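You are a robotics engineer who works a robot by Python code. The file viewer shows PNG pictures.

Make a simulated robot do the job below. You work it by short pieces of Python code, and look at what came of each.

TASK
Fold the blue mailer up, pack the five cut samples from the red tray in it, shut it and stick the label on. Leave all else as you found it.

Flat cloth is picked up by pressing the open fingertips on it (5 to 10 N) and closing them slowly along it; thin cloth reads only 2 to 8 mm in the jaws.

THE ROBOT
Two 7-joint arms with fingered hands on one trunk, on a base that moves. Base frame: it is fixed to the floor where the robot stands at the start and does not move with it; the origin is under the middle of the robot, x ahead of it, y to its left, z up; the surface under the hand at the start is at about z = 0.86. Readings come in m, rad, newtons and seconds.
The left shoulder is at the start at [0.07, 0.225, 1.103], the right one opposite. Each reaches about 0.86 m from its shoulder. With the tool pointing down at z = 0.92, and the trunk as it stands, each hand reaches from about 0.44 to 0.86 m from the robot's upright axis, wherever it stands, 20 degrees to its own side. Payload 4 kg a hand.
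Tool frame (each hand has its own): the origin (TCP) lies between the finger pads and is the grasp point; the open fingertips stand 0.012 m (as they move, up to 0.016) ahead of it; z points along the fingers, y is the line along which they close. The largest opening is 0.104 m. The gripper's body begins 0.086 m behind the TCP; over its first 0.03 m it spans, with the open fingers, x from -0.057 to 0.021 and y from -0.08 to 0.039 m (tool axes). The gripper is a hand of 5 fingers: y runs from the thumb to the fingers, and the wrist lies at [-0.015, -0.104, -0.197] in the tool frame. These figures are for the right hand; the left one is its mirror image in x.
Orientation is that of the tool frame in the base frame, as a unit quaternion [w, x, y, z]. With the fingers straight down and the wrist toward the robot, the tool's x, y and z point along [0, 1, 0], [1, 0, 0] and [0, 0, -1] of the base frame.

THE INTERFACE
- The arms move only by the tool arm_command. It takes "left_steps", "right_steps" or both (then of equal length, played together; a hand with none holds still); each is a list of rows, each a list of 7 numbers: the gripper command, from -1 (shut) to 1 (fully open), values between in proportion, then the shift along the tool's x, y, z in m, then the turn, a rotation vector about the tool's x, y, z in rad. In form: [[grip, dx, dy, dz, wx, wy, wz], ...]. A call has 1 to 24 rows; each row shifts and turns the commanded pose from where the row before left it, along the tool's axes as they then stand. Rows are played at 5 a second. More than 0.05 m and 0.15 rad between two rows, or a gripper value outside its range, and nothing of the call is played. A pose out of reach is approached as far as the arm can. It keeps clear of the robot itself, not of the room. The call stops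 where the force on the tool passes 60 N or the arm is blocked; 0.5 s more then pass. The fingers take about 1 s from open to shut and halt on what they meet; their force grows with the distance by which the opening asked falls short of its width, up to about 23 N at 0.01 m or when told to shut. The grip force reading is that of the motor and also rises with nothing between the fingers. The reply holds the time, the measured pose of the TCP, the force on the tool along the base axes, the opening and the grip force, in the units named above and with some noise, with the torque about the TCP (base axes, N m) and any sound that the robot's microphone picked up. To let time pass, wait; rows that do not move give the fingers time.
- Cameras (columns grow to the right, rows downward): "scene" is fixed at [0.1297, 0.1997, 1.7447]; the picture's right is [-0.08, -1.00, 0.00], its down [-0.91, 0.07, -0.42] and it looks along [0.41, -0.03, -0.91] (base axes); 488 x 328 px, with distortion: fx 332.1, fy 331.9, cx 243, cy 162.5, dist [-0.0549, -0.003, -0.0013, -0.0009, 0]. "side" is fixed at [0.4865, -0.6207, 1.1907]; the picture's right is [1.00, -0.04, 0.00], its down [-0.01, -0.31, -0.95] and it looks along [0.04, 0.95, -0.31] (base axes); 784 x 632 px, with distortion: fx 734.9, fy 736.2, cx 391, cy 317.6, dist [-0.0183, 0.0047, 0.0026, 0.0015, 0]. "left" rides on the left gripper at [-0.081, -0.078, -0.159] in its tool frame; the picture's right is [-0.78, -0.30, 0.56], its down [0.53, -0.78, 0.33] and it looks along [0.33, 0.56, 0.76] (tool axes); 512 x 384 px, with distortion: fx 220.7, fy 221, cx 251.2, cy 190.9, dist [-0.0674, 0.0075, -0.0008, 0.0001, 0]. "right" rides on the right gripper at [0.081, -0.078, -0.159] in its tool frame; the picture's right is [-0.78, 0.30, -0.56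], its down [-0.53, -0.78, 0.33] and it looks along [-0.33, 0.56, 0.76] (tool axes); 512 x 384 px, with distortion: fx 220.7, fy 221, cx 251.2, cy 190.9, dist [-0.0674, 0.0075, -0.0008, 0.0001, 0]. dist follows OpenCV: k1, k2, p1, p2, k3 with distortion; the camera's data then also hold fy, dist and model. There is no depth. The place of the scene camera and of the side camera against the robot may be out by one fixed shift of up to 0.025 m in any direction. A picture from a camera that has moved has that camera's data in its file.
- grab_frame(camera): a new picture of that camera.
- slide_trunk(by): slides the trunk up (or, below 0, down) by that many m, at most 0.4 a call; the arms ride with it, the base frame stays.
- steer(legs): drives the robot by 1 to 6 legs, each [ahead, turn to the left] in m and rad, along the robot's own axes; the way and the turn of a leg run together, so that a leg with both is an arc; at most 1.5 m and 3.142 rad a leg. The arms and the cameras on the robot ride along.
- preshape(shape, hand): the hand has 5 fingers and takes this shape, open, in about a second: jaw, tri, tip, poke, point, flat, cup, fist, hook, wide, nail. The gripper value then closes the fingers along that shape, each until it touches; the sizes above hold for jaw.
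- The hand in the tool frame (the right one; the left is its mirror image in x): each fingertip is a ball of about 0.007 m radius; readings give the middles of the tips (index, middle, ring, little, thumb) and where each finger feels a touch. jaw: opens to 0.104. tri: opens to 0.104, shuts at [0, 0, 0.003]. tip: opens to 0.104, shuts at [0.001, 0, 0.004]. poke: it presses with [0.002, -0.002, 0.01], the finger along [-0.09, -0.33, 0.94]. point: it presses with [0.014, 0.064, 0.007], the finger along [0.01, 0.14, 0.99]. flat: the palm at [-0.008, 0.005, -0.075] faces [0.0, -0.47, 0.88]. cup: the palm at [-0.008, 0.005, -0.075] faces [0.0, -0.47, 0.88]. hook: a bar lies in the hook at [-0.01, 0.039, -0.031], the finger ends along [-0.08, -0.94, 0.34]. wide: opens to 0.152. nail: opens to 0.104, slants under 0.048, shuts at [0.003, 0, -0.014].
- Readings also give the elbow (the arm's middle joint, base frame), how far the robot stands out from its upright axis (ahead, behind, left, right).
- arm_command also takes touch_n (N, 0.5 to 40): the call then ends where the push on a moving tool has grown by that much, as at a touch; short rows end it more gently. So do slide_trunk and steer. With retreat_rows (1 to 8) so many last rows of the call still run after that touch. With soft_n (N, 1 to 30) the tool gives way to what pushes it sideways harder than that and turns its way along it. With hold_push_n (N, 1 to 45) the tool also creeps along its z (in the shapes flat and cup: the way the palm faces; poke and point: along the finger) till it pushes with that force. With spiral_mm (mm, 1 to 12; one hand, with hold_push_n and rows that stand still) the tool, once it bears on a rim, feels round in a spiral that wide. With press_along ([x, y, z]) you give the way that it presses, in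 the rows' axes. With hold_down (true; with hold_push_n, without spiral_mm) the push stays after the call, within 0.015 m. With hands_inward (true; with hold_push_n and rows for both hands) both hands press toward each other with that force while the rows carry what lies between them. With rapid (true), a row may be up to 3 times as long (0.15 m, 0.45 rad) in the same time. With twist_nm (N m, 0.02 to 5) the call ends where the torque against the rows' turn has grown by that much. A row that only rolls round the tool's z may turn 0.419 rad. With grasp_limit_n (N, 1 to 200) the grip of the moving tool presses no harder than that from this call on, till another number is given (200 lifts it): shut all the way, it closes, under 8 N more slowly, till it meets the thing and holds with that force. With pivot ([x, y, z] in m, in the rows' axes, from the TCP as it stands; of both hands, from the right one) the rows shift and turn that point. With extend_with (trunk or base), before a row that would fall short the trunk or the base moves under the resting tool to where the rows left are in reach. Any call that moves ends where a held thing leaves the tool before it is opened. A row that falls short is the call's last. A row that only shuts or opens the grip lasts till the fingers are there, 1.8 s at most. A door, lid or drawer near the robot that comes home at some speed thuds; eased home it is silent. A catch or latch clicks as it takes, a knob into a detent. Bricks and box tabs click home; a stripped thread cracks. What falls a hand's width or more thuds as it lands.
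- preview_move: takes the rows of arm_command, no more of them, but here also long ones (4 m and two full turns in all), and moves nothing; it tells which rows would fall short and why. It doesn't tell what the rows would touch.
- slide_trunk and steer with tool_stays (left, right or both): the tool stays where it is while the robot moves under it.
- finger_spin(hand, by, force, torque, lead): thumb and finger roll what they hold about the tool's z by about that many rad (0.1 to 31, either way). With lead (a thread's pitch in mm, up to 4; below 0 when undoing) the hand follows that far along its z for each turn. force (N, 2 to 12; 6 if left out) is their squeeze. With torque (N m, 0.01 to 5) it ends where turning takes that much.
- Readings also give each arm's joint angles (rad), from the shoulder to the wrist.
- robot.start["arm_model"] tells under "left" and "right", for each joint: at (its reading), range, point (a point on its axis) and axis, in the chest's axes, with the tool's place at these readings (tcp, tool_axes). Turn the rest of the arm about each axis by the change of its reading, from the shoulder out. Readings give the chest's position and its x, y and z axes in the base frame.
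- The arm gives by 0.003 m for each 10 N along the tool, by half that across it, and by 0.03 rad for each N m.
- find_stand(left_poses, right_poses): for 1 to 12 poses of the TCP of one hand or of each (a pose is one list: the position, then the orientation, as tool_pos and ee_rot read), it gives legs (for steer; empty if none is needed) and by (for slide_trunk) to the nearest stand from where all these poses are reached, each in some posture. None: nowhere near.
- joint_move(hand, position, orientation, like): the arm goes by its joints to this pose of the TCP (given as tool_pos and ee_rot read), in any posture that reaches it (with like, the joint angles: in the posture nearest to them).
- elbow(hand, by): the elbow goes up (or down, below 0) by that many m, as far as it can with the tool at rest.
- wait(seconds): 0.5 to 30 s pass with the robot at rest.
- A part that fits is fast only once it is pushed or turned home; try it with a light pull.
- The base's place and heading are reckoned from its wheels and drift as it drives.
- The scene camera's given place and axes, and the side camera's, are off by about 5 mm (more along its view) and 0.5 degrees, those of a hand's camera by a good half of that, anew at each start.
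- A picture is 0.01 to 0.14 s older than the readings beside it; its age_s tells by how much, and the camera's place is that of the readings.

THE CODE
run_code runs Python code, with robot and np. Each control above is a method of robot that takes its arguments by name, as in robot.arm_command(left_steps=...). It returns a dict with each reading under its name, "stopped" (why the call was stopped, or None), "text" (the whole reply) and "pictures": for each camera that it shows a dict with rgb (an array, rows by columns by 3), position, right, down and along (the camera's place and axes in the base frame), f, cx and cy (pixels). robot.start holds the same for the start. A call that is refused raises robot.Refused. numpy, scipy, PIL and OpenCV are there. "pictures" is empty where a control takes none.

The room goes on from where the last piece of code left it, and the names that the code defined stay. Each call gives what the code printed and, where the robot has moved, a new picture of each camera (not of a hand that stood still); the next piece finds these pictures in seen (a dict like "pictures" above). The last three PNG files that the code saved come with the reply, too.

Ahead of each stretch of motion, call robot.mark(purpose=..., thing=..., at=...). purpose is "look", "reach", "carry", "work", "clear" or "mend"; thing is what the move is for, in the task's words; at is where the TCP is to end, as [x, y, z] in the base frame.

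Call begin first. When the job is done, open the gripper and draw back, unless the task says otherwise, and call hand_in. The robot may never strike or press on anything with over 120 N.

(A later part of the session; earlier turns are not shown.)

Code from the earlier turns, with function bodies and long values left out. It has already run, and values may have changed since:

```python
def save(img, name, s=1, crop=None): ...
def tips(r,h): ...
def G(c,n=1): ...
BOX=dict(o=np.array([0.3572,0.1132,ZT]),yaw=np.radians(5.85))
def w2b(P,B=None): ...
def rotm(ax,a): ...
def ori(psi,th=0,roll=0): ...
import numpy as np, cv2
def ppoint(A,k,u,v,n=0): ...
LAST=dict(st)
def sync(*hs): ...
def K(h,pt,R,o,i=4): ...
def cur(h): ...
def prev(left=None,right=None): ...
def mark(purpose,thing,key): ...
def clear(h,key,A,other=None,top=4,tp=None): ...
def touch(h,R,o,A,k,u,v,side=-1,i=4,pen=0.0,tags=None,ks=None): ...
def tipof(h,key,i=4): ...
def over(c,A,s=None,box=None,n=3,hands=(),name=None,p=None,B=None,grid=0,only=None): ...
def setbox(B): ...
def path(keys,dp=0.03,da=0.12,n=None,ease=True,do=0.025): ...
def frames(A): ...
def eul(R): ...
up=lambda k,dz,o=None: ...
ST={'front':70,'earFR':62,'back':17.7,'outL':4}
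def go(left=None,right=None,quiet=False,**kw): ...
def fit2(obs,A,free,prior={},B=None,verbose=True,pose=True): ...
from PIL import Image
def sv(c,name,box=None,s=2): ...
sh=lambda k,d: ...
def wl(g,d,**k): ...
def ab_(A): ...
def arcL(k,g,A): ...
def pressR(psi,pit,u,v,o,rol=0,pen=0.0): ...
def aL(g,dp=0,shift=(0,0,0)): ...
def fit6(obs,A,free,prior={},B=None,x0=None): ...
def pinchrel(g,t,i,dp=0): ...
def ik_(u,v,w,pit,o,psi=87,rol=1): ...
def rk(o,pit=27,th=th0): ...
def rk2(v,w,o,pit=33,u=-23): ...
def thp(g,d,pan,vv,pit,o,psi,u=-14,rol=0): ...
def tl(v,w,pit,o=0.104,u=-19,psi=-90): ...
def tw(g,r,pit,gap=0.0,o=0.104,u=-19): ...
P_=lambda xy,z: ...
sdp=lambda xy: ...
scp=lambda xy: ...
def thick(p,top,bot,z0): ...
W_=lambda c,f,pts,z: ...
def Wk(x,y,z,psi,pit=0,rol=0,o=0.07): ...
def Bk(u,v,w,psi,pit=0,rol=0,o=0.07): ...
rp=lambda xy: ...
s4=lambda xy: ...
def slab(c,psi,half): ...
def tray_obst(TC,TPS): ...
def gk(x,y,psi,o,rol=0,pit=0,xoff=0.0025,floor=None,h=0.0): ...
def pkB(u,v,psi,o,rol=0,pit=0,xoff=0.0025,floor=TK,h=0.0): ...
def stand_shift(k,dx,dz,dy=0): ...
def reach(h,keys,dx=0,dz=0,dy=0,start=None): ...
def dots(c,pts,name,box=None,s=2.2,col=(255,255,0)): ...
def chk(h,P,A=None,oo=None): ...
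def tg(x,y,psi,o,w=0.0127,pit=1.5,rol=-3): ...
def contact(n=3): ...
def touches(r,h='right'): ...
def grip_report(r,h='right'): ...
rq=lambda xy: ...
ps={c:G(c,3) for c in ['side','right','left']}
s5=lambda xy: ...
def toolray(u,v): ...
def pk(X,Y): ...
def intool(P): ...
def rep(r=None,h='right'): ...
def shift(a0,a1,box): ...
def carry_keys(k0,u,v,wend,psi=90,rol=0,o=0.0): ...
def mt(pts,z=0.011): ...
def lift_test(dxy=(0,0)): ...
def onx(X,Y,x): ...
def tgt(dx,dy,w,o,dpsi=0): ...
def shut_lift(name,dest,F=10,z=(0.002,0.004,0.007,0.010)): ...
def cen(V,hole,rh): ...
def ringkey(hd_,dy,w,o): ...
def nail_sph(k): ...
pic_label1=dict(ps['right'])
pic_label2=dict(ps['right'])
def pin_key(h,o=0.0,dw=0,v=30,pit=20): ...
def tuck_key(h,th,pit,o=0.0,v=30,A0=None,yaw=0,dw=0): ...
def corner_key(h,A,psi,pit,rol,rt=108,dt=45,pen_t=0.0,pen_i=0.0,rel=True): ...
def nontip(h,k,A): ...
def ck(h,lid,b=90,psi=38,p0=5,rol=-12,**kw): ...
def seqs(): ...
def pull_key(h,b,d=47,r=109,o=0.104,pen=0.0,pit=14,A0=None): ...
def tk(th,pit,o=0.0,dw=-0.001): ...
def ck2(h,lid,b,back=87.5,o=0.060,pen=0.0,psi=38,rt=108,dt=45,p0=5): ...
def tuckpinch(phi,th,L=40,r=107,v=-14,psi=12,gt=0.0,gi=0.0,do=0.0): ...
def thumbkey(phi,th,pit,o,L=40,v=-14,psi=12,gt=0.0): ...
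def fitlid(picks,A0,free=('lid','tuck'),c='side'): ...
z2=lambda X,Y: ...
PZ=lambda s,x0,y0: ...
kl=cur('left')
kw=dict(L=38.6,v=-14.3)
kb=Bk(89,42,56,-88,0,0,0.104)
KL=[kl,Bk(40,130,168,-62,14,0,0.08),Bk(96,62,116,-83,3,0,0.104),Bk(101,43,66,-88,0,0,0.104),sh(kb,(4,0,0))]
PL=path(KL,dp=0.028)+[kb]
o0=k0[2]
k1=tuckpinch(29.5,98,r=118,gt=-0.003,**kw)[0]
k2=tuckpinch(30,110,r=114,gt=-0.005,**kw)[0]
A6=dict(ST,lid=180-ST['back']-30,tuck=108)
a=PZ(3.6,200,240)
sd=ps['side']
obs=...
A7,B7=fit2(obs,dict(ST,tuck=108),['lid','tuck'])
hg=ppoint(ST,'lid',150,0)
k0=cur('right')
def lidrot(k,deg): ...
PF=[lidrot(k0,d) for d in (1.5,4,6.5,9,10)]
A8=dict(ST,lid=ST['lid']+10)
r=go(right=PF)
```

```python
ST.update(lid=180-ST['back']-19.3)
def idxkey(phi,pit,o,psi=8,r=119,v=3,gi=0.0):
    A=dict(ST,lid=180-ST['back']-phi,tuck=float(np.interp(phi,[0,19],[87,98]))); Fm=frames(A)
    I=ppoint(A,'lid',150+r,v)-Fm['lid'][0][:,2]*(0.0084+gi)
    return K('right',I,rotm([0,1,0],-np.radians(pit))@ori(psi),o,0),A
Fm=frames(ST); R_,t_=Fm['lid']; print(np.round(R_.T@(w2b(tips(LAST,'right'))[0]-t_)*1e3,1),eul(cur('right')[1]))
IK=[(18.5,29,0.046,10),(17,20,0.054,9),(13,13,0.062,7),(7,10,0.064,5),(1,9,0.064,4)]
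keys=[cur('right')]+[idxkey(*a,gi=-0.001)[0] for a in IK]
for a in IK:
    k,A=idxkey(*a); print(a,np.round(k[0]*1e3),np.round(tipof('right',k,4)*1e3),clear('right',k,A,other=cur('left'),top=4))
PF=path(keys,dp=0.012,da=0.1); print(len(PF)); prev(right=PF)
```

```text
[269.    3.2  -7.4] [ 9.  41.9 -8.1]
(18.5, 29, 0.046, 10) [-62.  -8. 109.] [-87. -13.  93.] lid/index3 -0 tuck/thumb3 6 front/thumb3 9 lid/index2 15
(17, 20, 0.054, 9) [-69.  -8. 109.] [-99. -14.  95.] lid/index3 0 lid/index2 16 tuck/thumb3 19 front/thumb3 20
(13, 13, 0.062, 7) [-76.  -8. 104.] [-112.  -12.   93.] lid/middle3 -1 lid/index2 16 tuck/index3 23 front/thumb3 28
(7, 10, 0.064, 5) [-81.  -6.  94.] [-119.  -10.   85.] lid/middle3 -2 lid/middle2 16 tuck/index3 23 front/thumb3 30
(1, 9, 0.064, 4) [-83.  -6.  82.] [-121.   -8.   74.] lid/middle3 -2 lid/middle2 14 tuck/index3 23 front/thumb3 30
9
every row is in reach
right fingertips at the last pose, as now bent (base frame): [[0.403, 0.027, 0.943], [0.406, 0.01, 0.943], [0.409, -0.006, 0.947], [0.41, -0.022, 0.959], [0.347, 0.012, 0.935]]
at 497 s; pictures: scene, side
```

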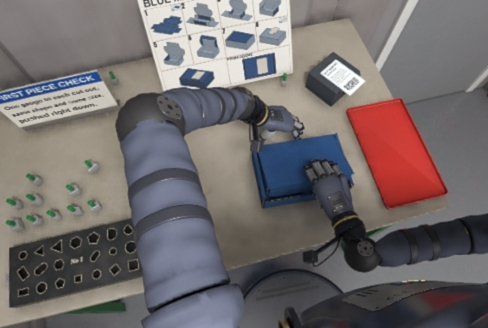

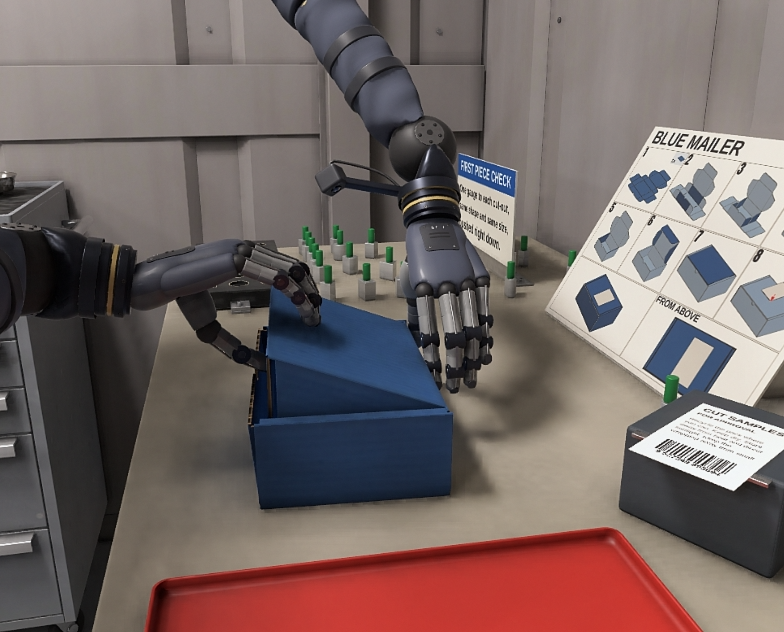

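```python
import inspect
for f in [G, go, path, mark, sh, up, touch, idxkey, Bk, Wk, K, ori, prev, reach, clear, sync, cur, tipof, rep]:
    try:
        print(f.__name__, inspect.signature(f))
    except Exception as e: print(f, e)
print(len(PF)); 
print(PF[0]); print(PF[-1])
print(BOX, ST)
a=G('side',3); b=G('scene',3)
sv(a if isinstance(a,dict) else ps['side'],'side_now.png',(150,150,650,550),2)
sv(b if isinstance(b,dict) else ps['scene'],'scene_now.png',(60,20,460,320),3)
```

```text
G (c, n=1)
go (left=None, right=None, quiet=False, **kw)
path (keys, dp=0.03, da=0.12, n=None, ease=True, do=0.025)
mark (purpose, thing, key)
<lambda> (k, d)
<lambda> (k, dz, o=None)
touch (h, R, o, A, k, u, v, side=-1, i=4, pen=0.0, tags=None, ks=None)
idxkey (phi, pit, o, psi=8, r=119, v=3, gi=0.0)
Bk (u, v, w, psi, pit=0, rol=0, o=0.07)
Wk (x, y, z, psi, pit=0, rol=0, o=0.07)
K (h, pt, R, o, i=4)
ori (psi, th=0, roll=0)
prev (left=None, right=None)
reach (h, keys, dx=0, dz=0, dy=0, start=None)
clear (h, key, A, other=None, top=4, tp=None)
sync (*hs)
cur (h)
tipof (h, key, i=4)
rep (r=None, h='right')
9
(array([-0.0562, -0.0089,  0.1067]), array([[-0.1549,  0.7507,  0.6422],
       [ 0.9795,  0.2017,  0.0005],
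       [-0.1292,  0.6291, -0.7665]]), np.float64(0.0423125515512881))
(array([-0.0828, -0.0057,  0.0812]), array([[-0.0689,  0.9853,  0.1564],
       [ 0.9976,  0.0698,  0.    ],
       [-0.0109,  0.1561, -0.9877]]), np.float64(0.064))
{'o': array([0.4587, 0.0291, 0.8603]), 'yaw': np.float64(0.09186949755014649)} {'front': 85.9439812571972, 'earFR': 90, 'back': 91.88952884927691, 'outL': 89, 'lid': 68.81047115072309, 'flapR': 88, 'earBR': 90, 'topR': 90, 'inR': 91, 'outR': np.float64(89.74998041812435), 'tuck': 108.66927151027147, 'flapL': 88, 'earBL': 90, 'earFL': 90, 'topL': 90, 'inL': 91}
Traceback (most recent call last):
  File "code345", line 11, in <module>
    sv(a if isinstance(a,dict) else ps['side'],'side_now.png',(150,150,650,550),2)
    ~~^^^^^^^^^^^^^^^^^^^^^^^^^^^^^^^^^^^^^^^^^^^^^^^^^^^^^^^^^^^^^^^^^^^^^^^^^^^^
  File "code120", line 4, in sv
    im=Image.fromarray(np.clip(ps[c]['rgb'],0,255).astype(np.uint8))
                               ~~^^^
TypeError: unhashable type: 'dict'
at 497 s; pictures: none, as the robot has not moved
```

```python
sv('side','side_now.png',(150,150,650,550),2)
sv('scene','scene_now.png',(60,20,460,320),3)
G('right',1); sv('right','right_now.png',(0,0,512,384),2)
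```

```text
at 497 s; pictures: side_now.png, scene_now.png, right_now.png
```

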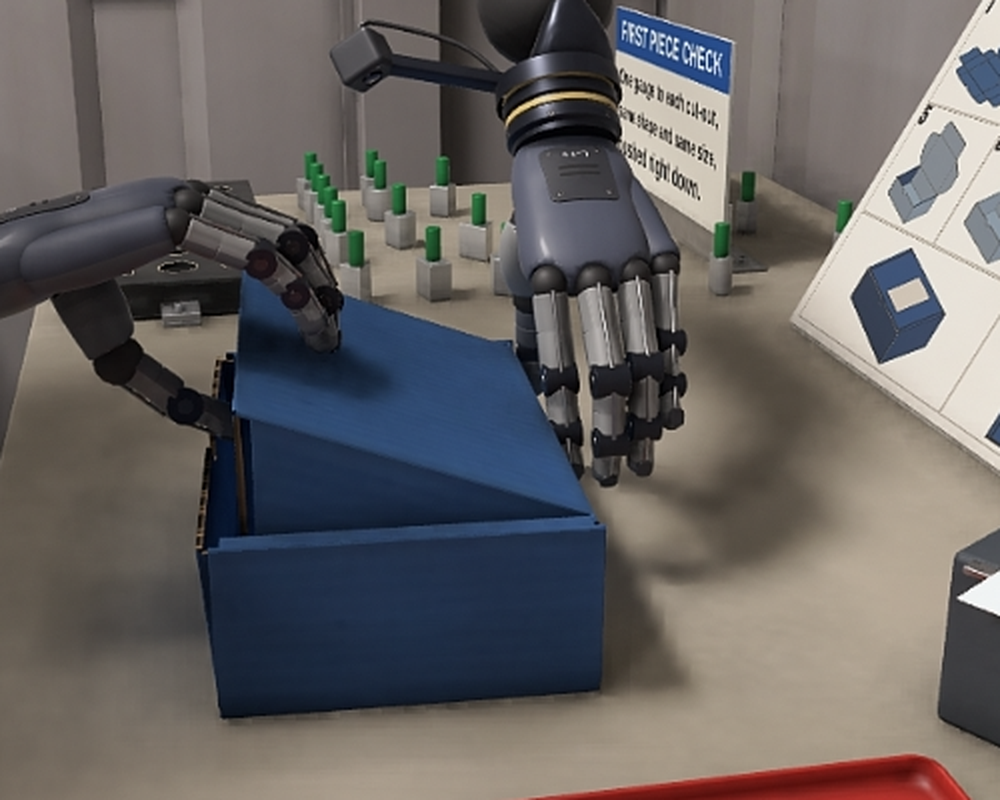

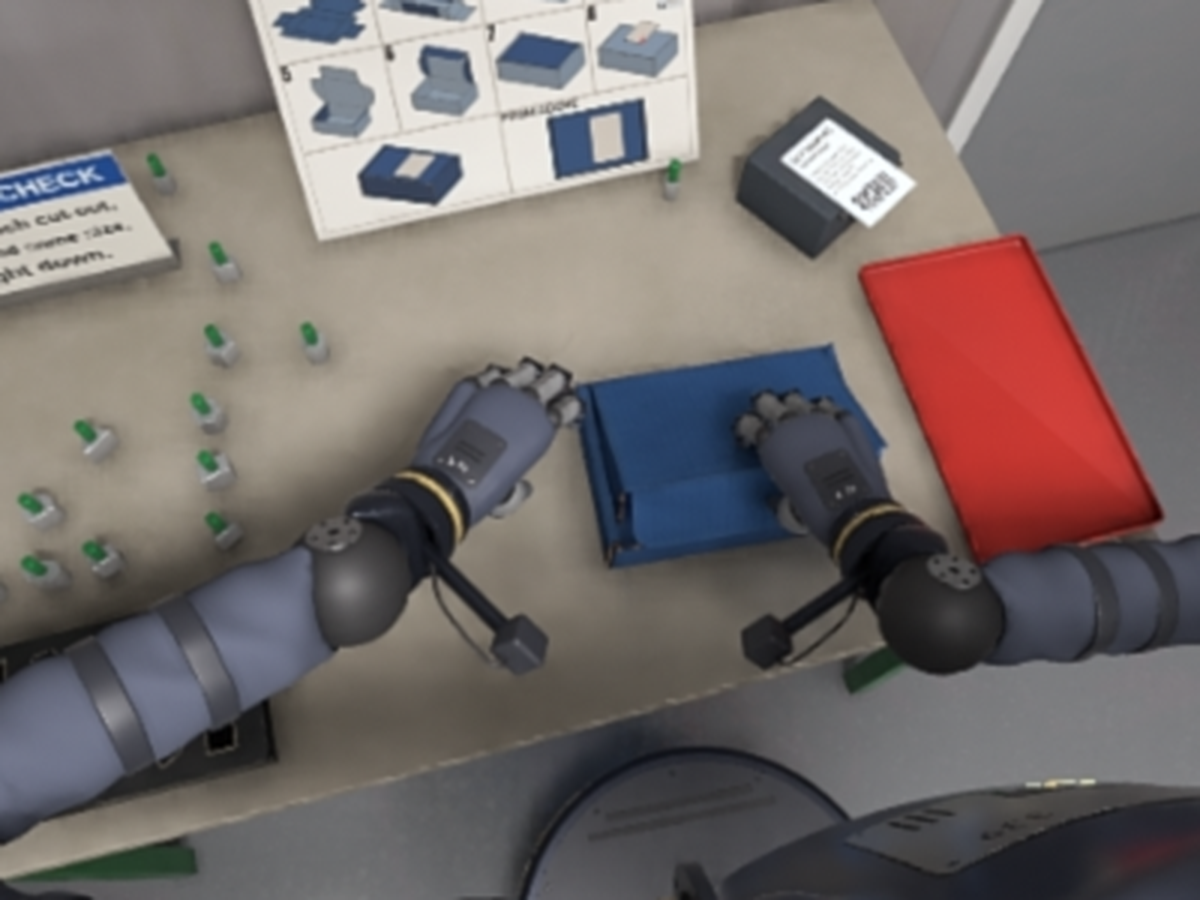

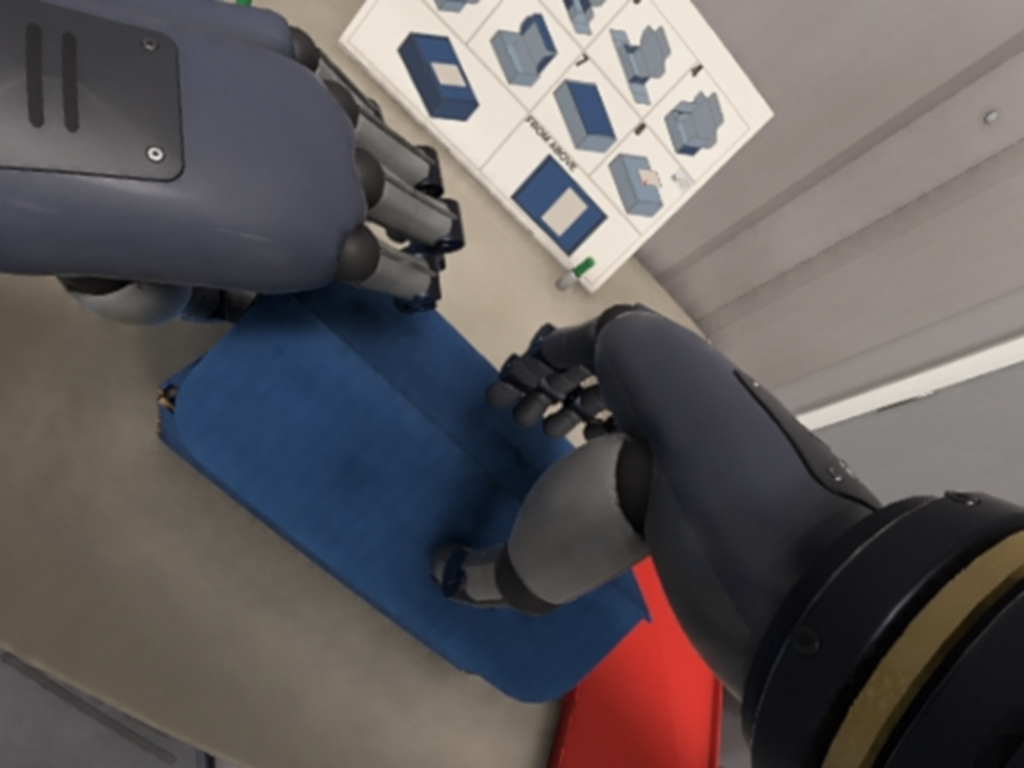

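```python
mark('work','mailer lid',PF[-1])
r=go(right=PF)
rep(r,'right'); rep(r,'left')
G('side',3); sv('side','side_now.png',(150,150,650,550),2)
```

```text
t 499.6 stopped: None
right tcp [-83.1  -2.9  83.8] err [-0.3  2.8  2.6] rot err 0.008 F [0.9 1.5 3.4] open 0.0661 ff 0.1 
    thumb [-122.7   -5.8   75.2] index [-45.    5.4  85.5] q [ 0.38  0.45 -1.33  2.12 -0.3  -1.55  1.3 ] elbow [ 0.22 -0.32  1.08]
   | left_touch: [[-0.0136, 0.0523, -0.0147], -, -, -, -]
   | right_touch: [-, [-0.0077, 0.0406, 0.0121], -, -, -]
   | right joints allow a turn about the tool's z of: [1.047, -5.236]
   | stops so far: 1, the hardest at 60 N
TCP [-83.1  -2.9  83.8] open 0.0661 ff 0.1 F [0.8, 1.6, 3.4] mean None None
  i tip [ 5.8 38.4  4.3] w85.5
  m tip [-10.9  40.8   4.1] w86.1 touch [-7.7 40.6 12.1] w78.2 ang 67 r8.6
  t tip [ -0.2 -40.5   2.3] w75.2
TCP [85.7 42.7 57. ] open 0.0983 ff 0.0 F [1.0, 0.2, 0.8] mean None None
  i tip [-5.8 60.1  2.3] w55.1 touch [-13.6  52.3 -14.7] w72.0 ang -57 r20.3
  t tip [ -0.3 -58.9   2.3] w54.3
at 500 s; pictures: scene, right, side, side_now.png
```

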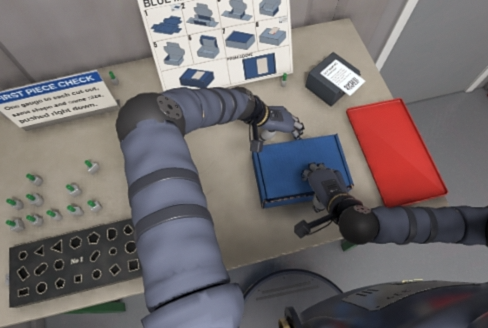

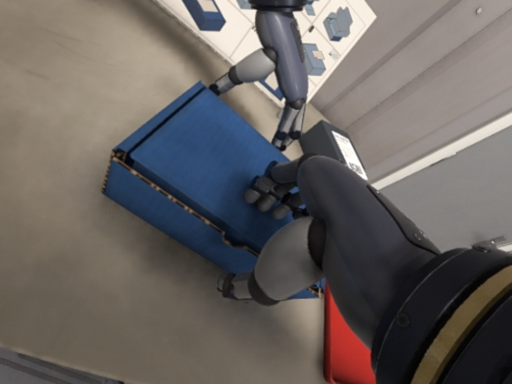

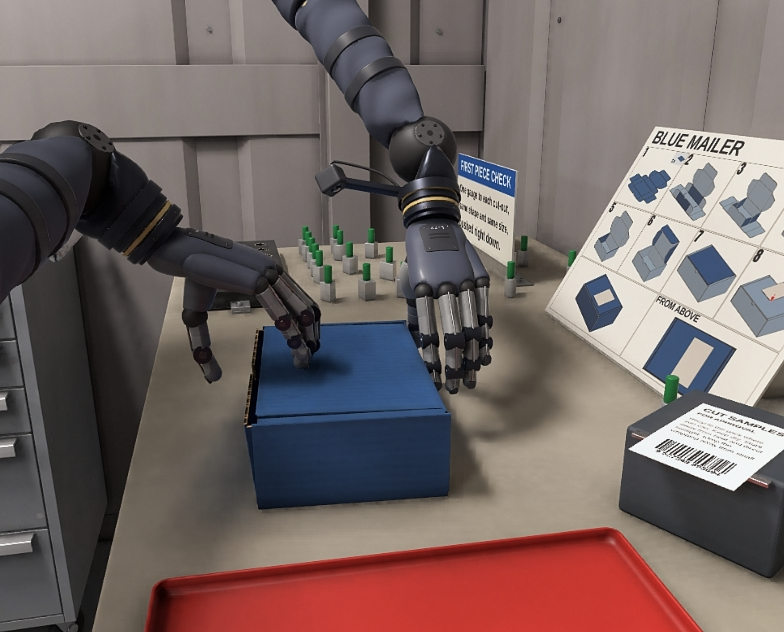

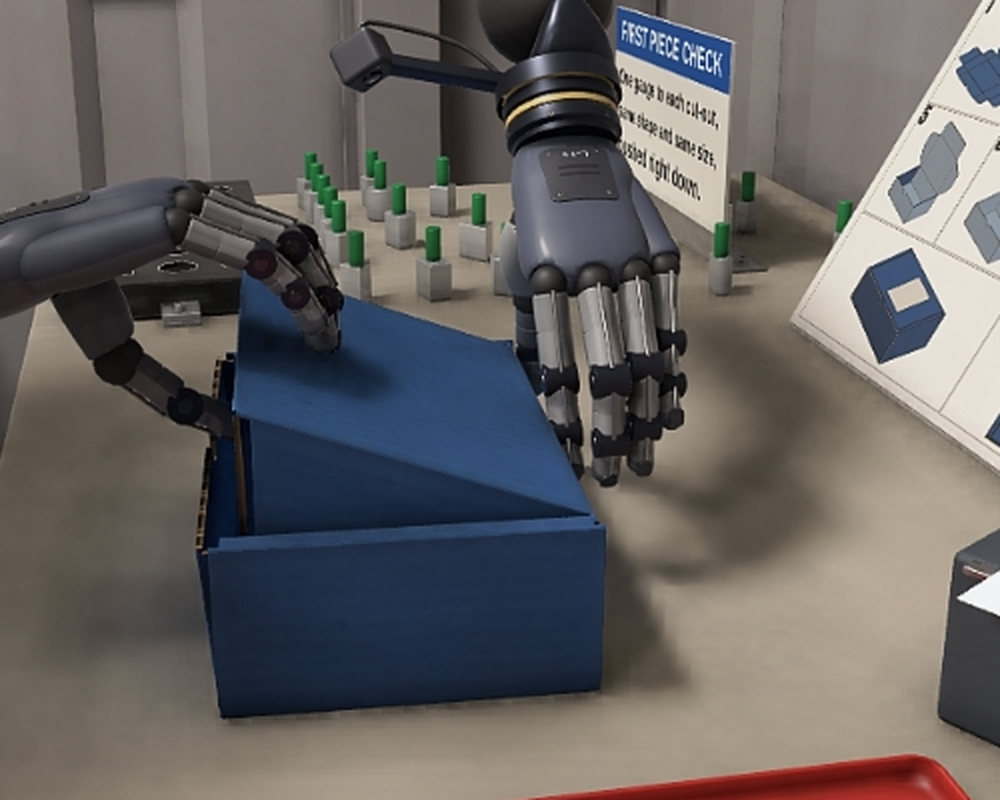

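```python
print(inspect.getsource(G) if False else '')
ps['side']=G('side',3); sv('side','side_now.png',(200,280,500,520),4)
ps['right']=G('right',2); sv('right','right_now.png',(80,60,360,320),4)
ps['scene']=G('scene',3); sv('scene','scene_now.png',(220,90,420,240),6)
```

```text
at 500 s; pictures: side_now.png, right_now.png, scene_now.png
```

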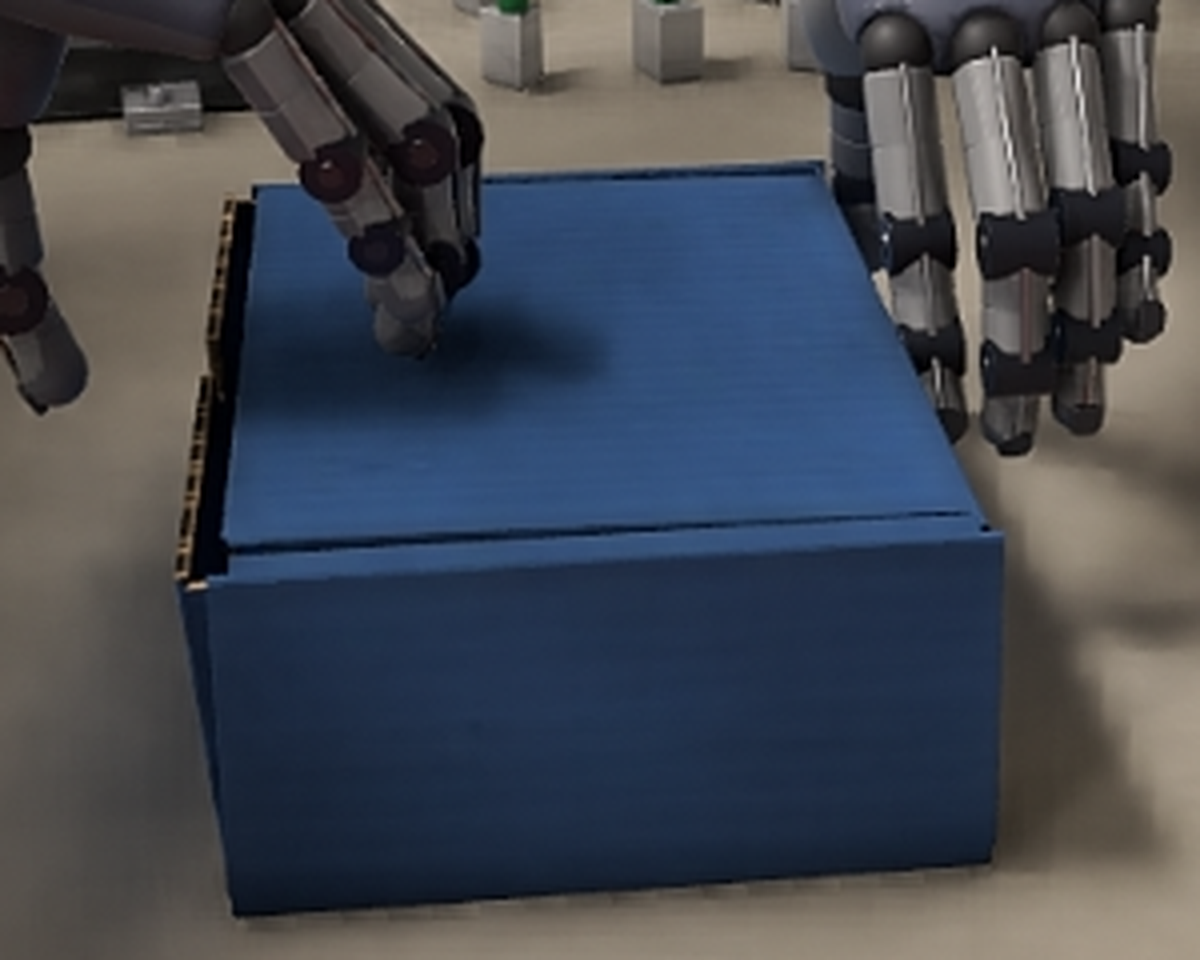

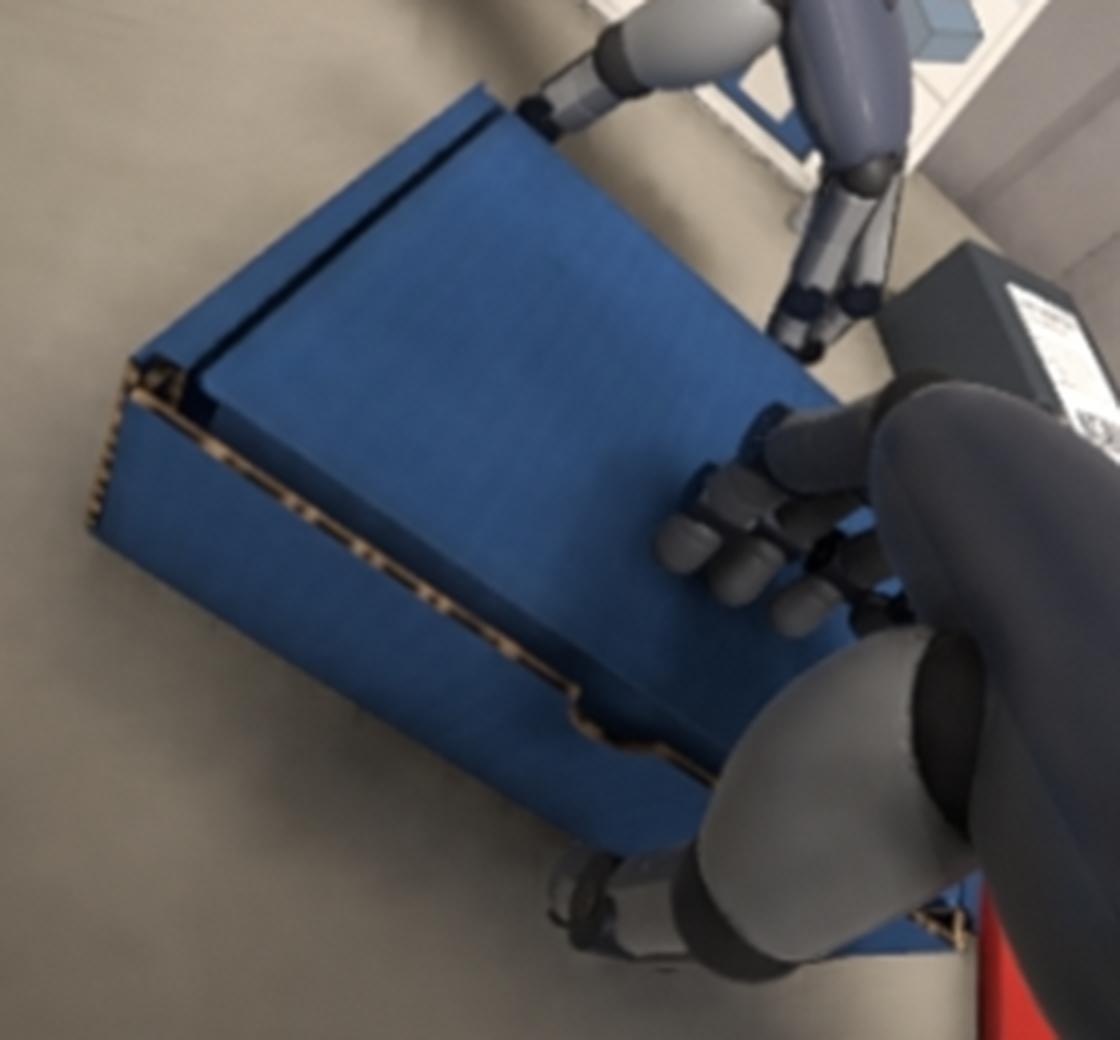

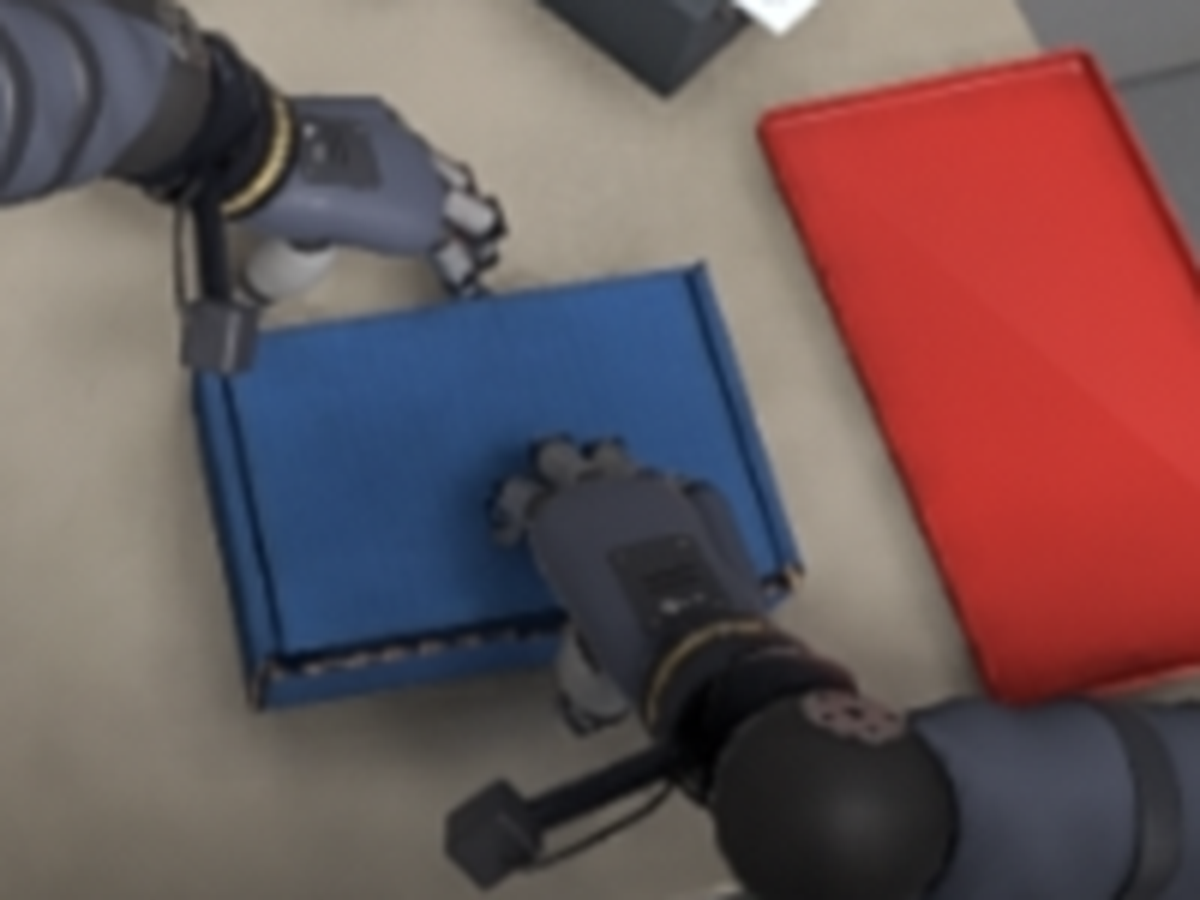

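```python
k0=PF[-1]
k1=sh(k0,(0,0,-5)); k2=sh(k0,(0,0,-10))
mark('work','mailer lid',k2)
r=go(right=[k1,k2],touch_n=8)
rep(r,'right'); print(r['text'][-400:])
ps['side']=G('side',3); sv('side','side_now.png',(200,280,500,520),4)
```

```text
t 501.0 stopped: stopped in row 2 (right hand): the force on the tool changed by as much as was asked; the commanded pose now lies on the row's line, as far along as the tool got
right tcp [-83.1  -4.4  77.9] err [0. 0. 0.] rot err 0.000 F [-0.1 -0.9  2.4] open 0.0638 ff 0.1 
    thumb [-122.5   -7.4   69. ] index [-45.    4.   79.9] q [ 0.37  0.46 -1.33  2.11 -0.32 -1.52  1.3 ] elbow [ 0.22 -0.32  1.09]
   | left_touch: [[-0.0137, 0.0525, -0.0153], -, -, -, -]
   | right_touch: [-, [-0.0097, 0.0377, 0.0119], -, -, -]
   | right joints allow a turn about the tool's z of: [1.222, -5.236]
   | stops so far: 1, the hardest at 60 N
   | stopped in row 2 (right hand): the force on the tool changed by as much as was asked; the commanded pose now lies on the row's line, as far along as the tool got
TCP [-83.1  -4.4  77.9] open 0.0638 ff 0.1 F [0.0, -0.9, 2.4] mean None stopped in row 2 (right hand): the force on the tool changed by as much as was asked; the commanded pose now lies on the row's line, as far along as the tool got
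  i tip [ 5.8 38.4  4.3] w79.9
  m tip [-12.1  38.3   3.7] w80.5 touch [-9.7 37.7 11.9] w72.4 ang 73 r8.6
  t tip [ -0.2 -40.5   2.3] w69.0
 y, heading: [0.0035, 0.0063, 0.102]
stands out: [0.608, 0.27, 0.352, 0.42]
chest position: [-0.0016, 0.0065, 1.3678]
chest axes: [[0.9947, 0.1024, 0.0002], [-0.1024, 0.9947, 0.0], [-0.0002, 0.0, 1.0]]
stops so far: 1, the hardest at 60 N
stopped in row 2 (right hand): the force on the tool changed by as much as was asked; the commanded pose now lies on the row's line, as far along as the tool got
at 501 s; pictures: scene, right, side, side_now.png
```

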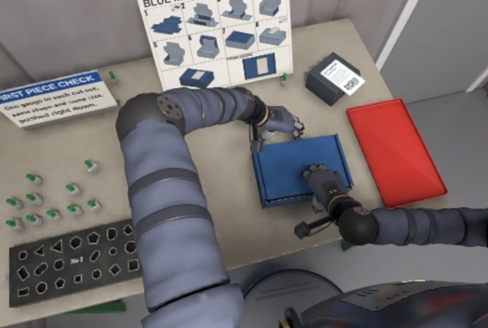

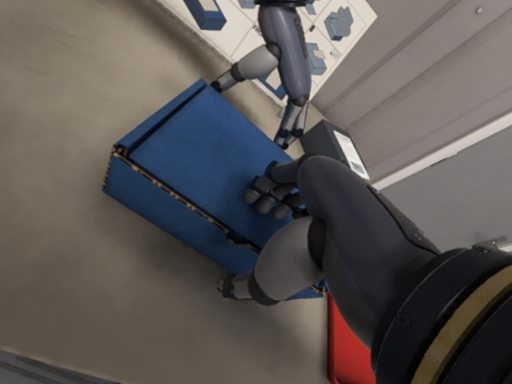

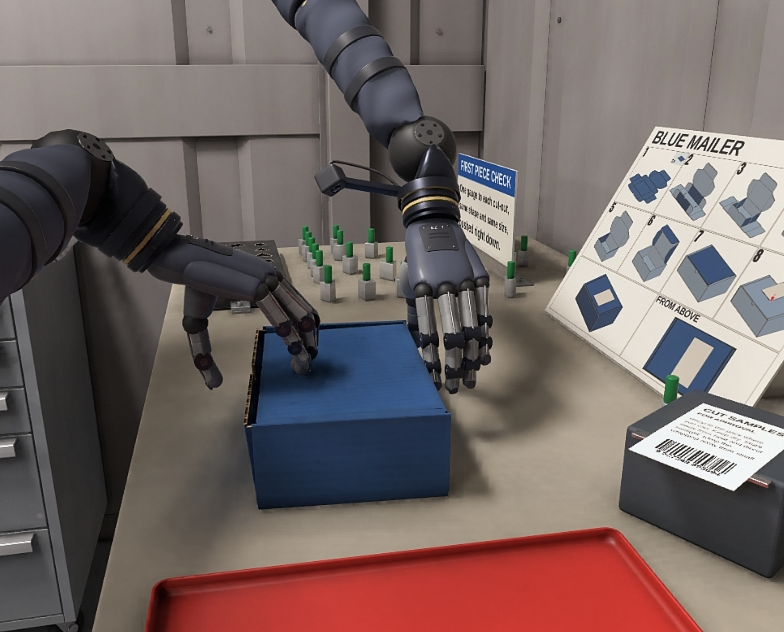

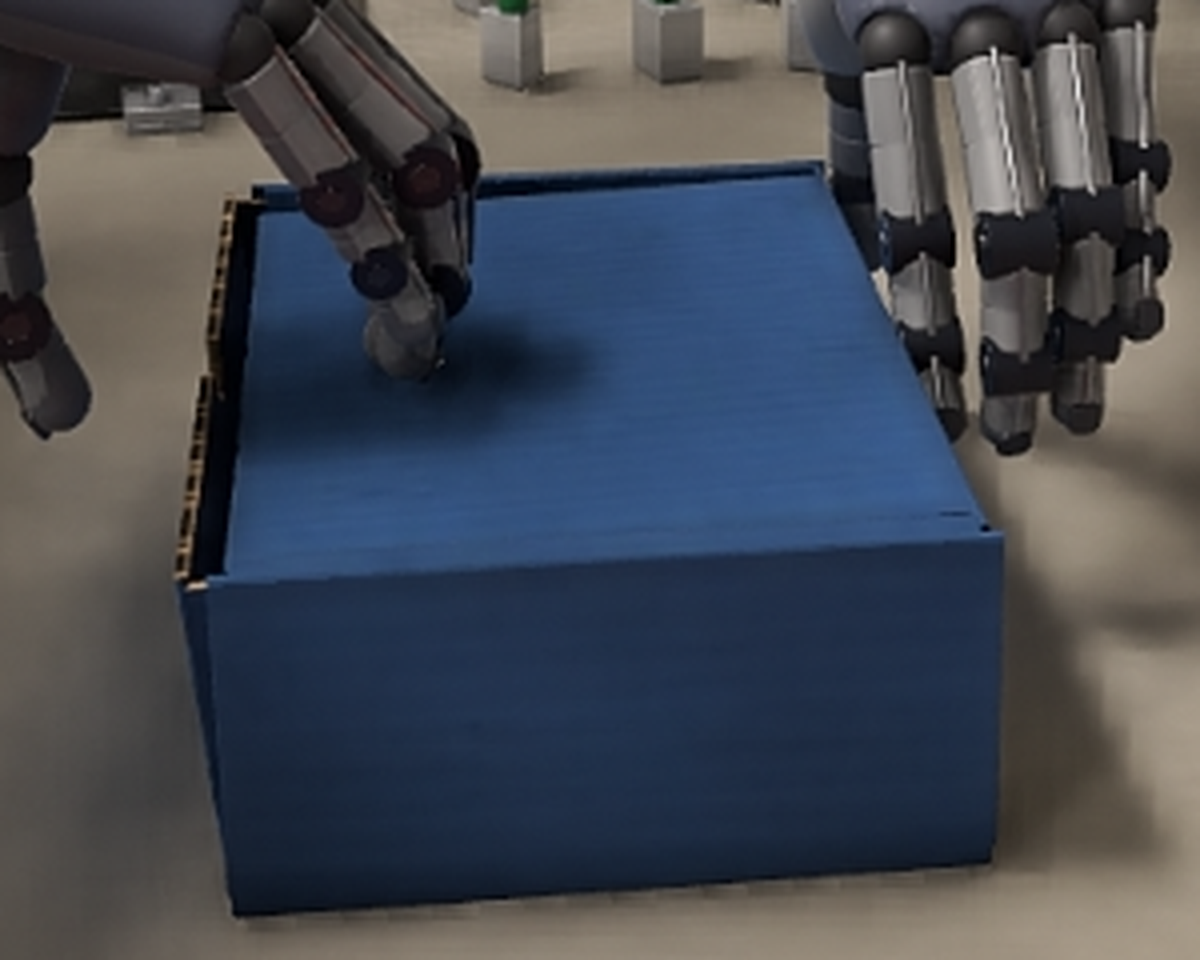

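```python
ps['side']=G('side',6); sv('side','side_lab.png',(590,360,784,600),5)
ps['scene']=G('scene',10); sv('scene','scene_lab.png',(290,40,390,120),11)
print(type(pic_label1), pic_label1.keys() if isinstance(pic_label1,dict) else None)
im=np.concatenate([pic_label1['rgb'],pic_label2['rgb']],1)
Image.fromarray(np.clip(im,0,255).astype(np.uint8)).resize((2048,768),Image.LANCZOS).save('lab12.png')
for p in (pic_label1,pic_label2): print(p['position'],p['along'])
```

```text
<class 'dict'> dict_keys(['position', 'right', 'down', 'along', 'f', 'cx', 'cy', 'fy', 'dist', 'model', 'age_s', 'rgb'])
[ 0.5037 -0.2612  1.0456] [ 0.5814  0.2922 -0.7594]
[ 0.5111 -0.2456  1.0323] [ 0.5821  0.292  -0.7589]
at 501 s; pictures: side_lab.png, scene_lab.png
```

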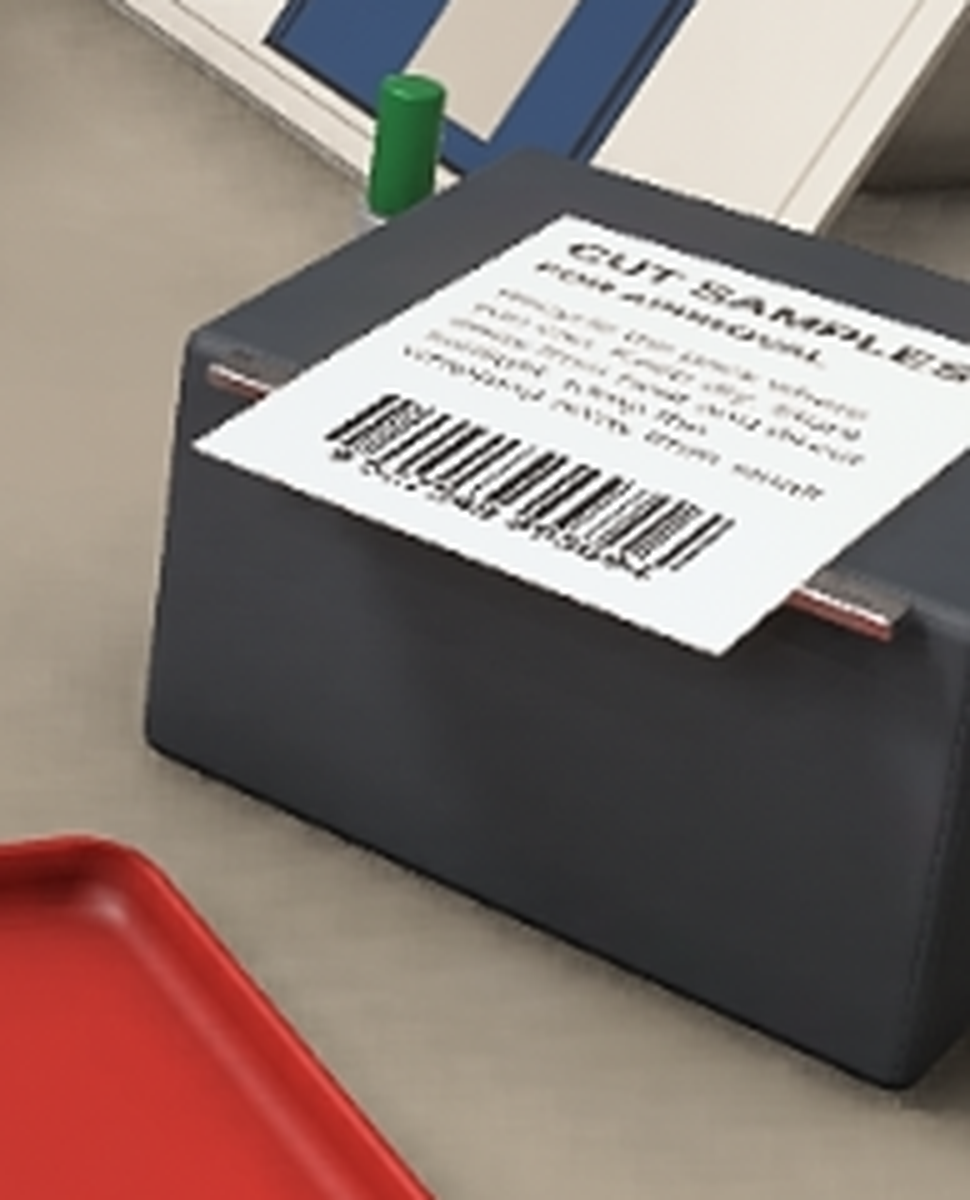

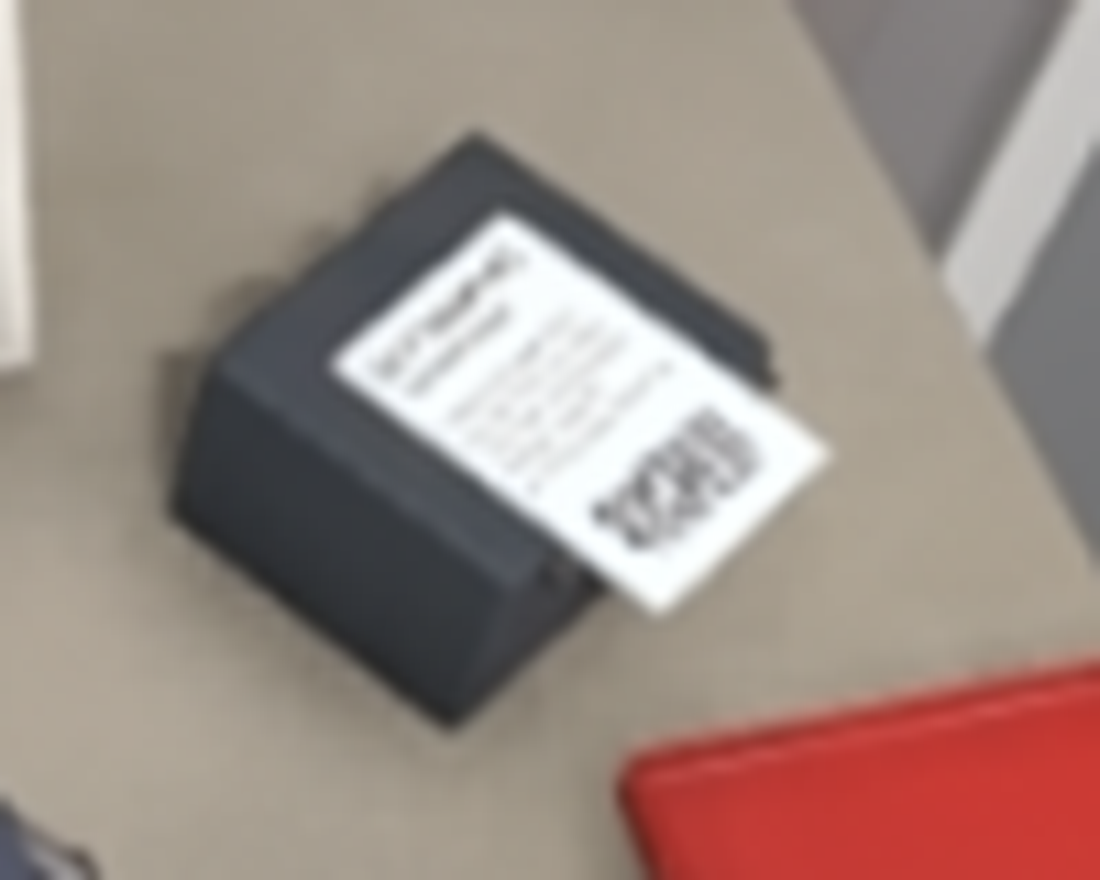

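View lab12.png

```text
The path lab12.png is not an absolute path, it should start with `/`. Maybe you meant /lab12.png?
```

```python
import os; print(os.getcwd())
Image.fromarray(np.clip(pic_label1['rgb'],0,255).astype(np.uint8)).resize((1280,960),Image.LANCZOS).save('lab1.png')
Image.fromarray(np.clip(pic_label2['rgb'],0,255).astype(np.uint8)).resize((1280,960),Image.LANCZOS).save('lab2.png')
```

```text
/workdir/runs/start0
at 501 s; pictures: lab1.png, lab2.png
```

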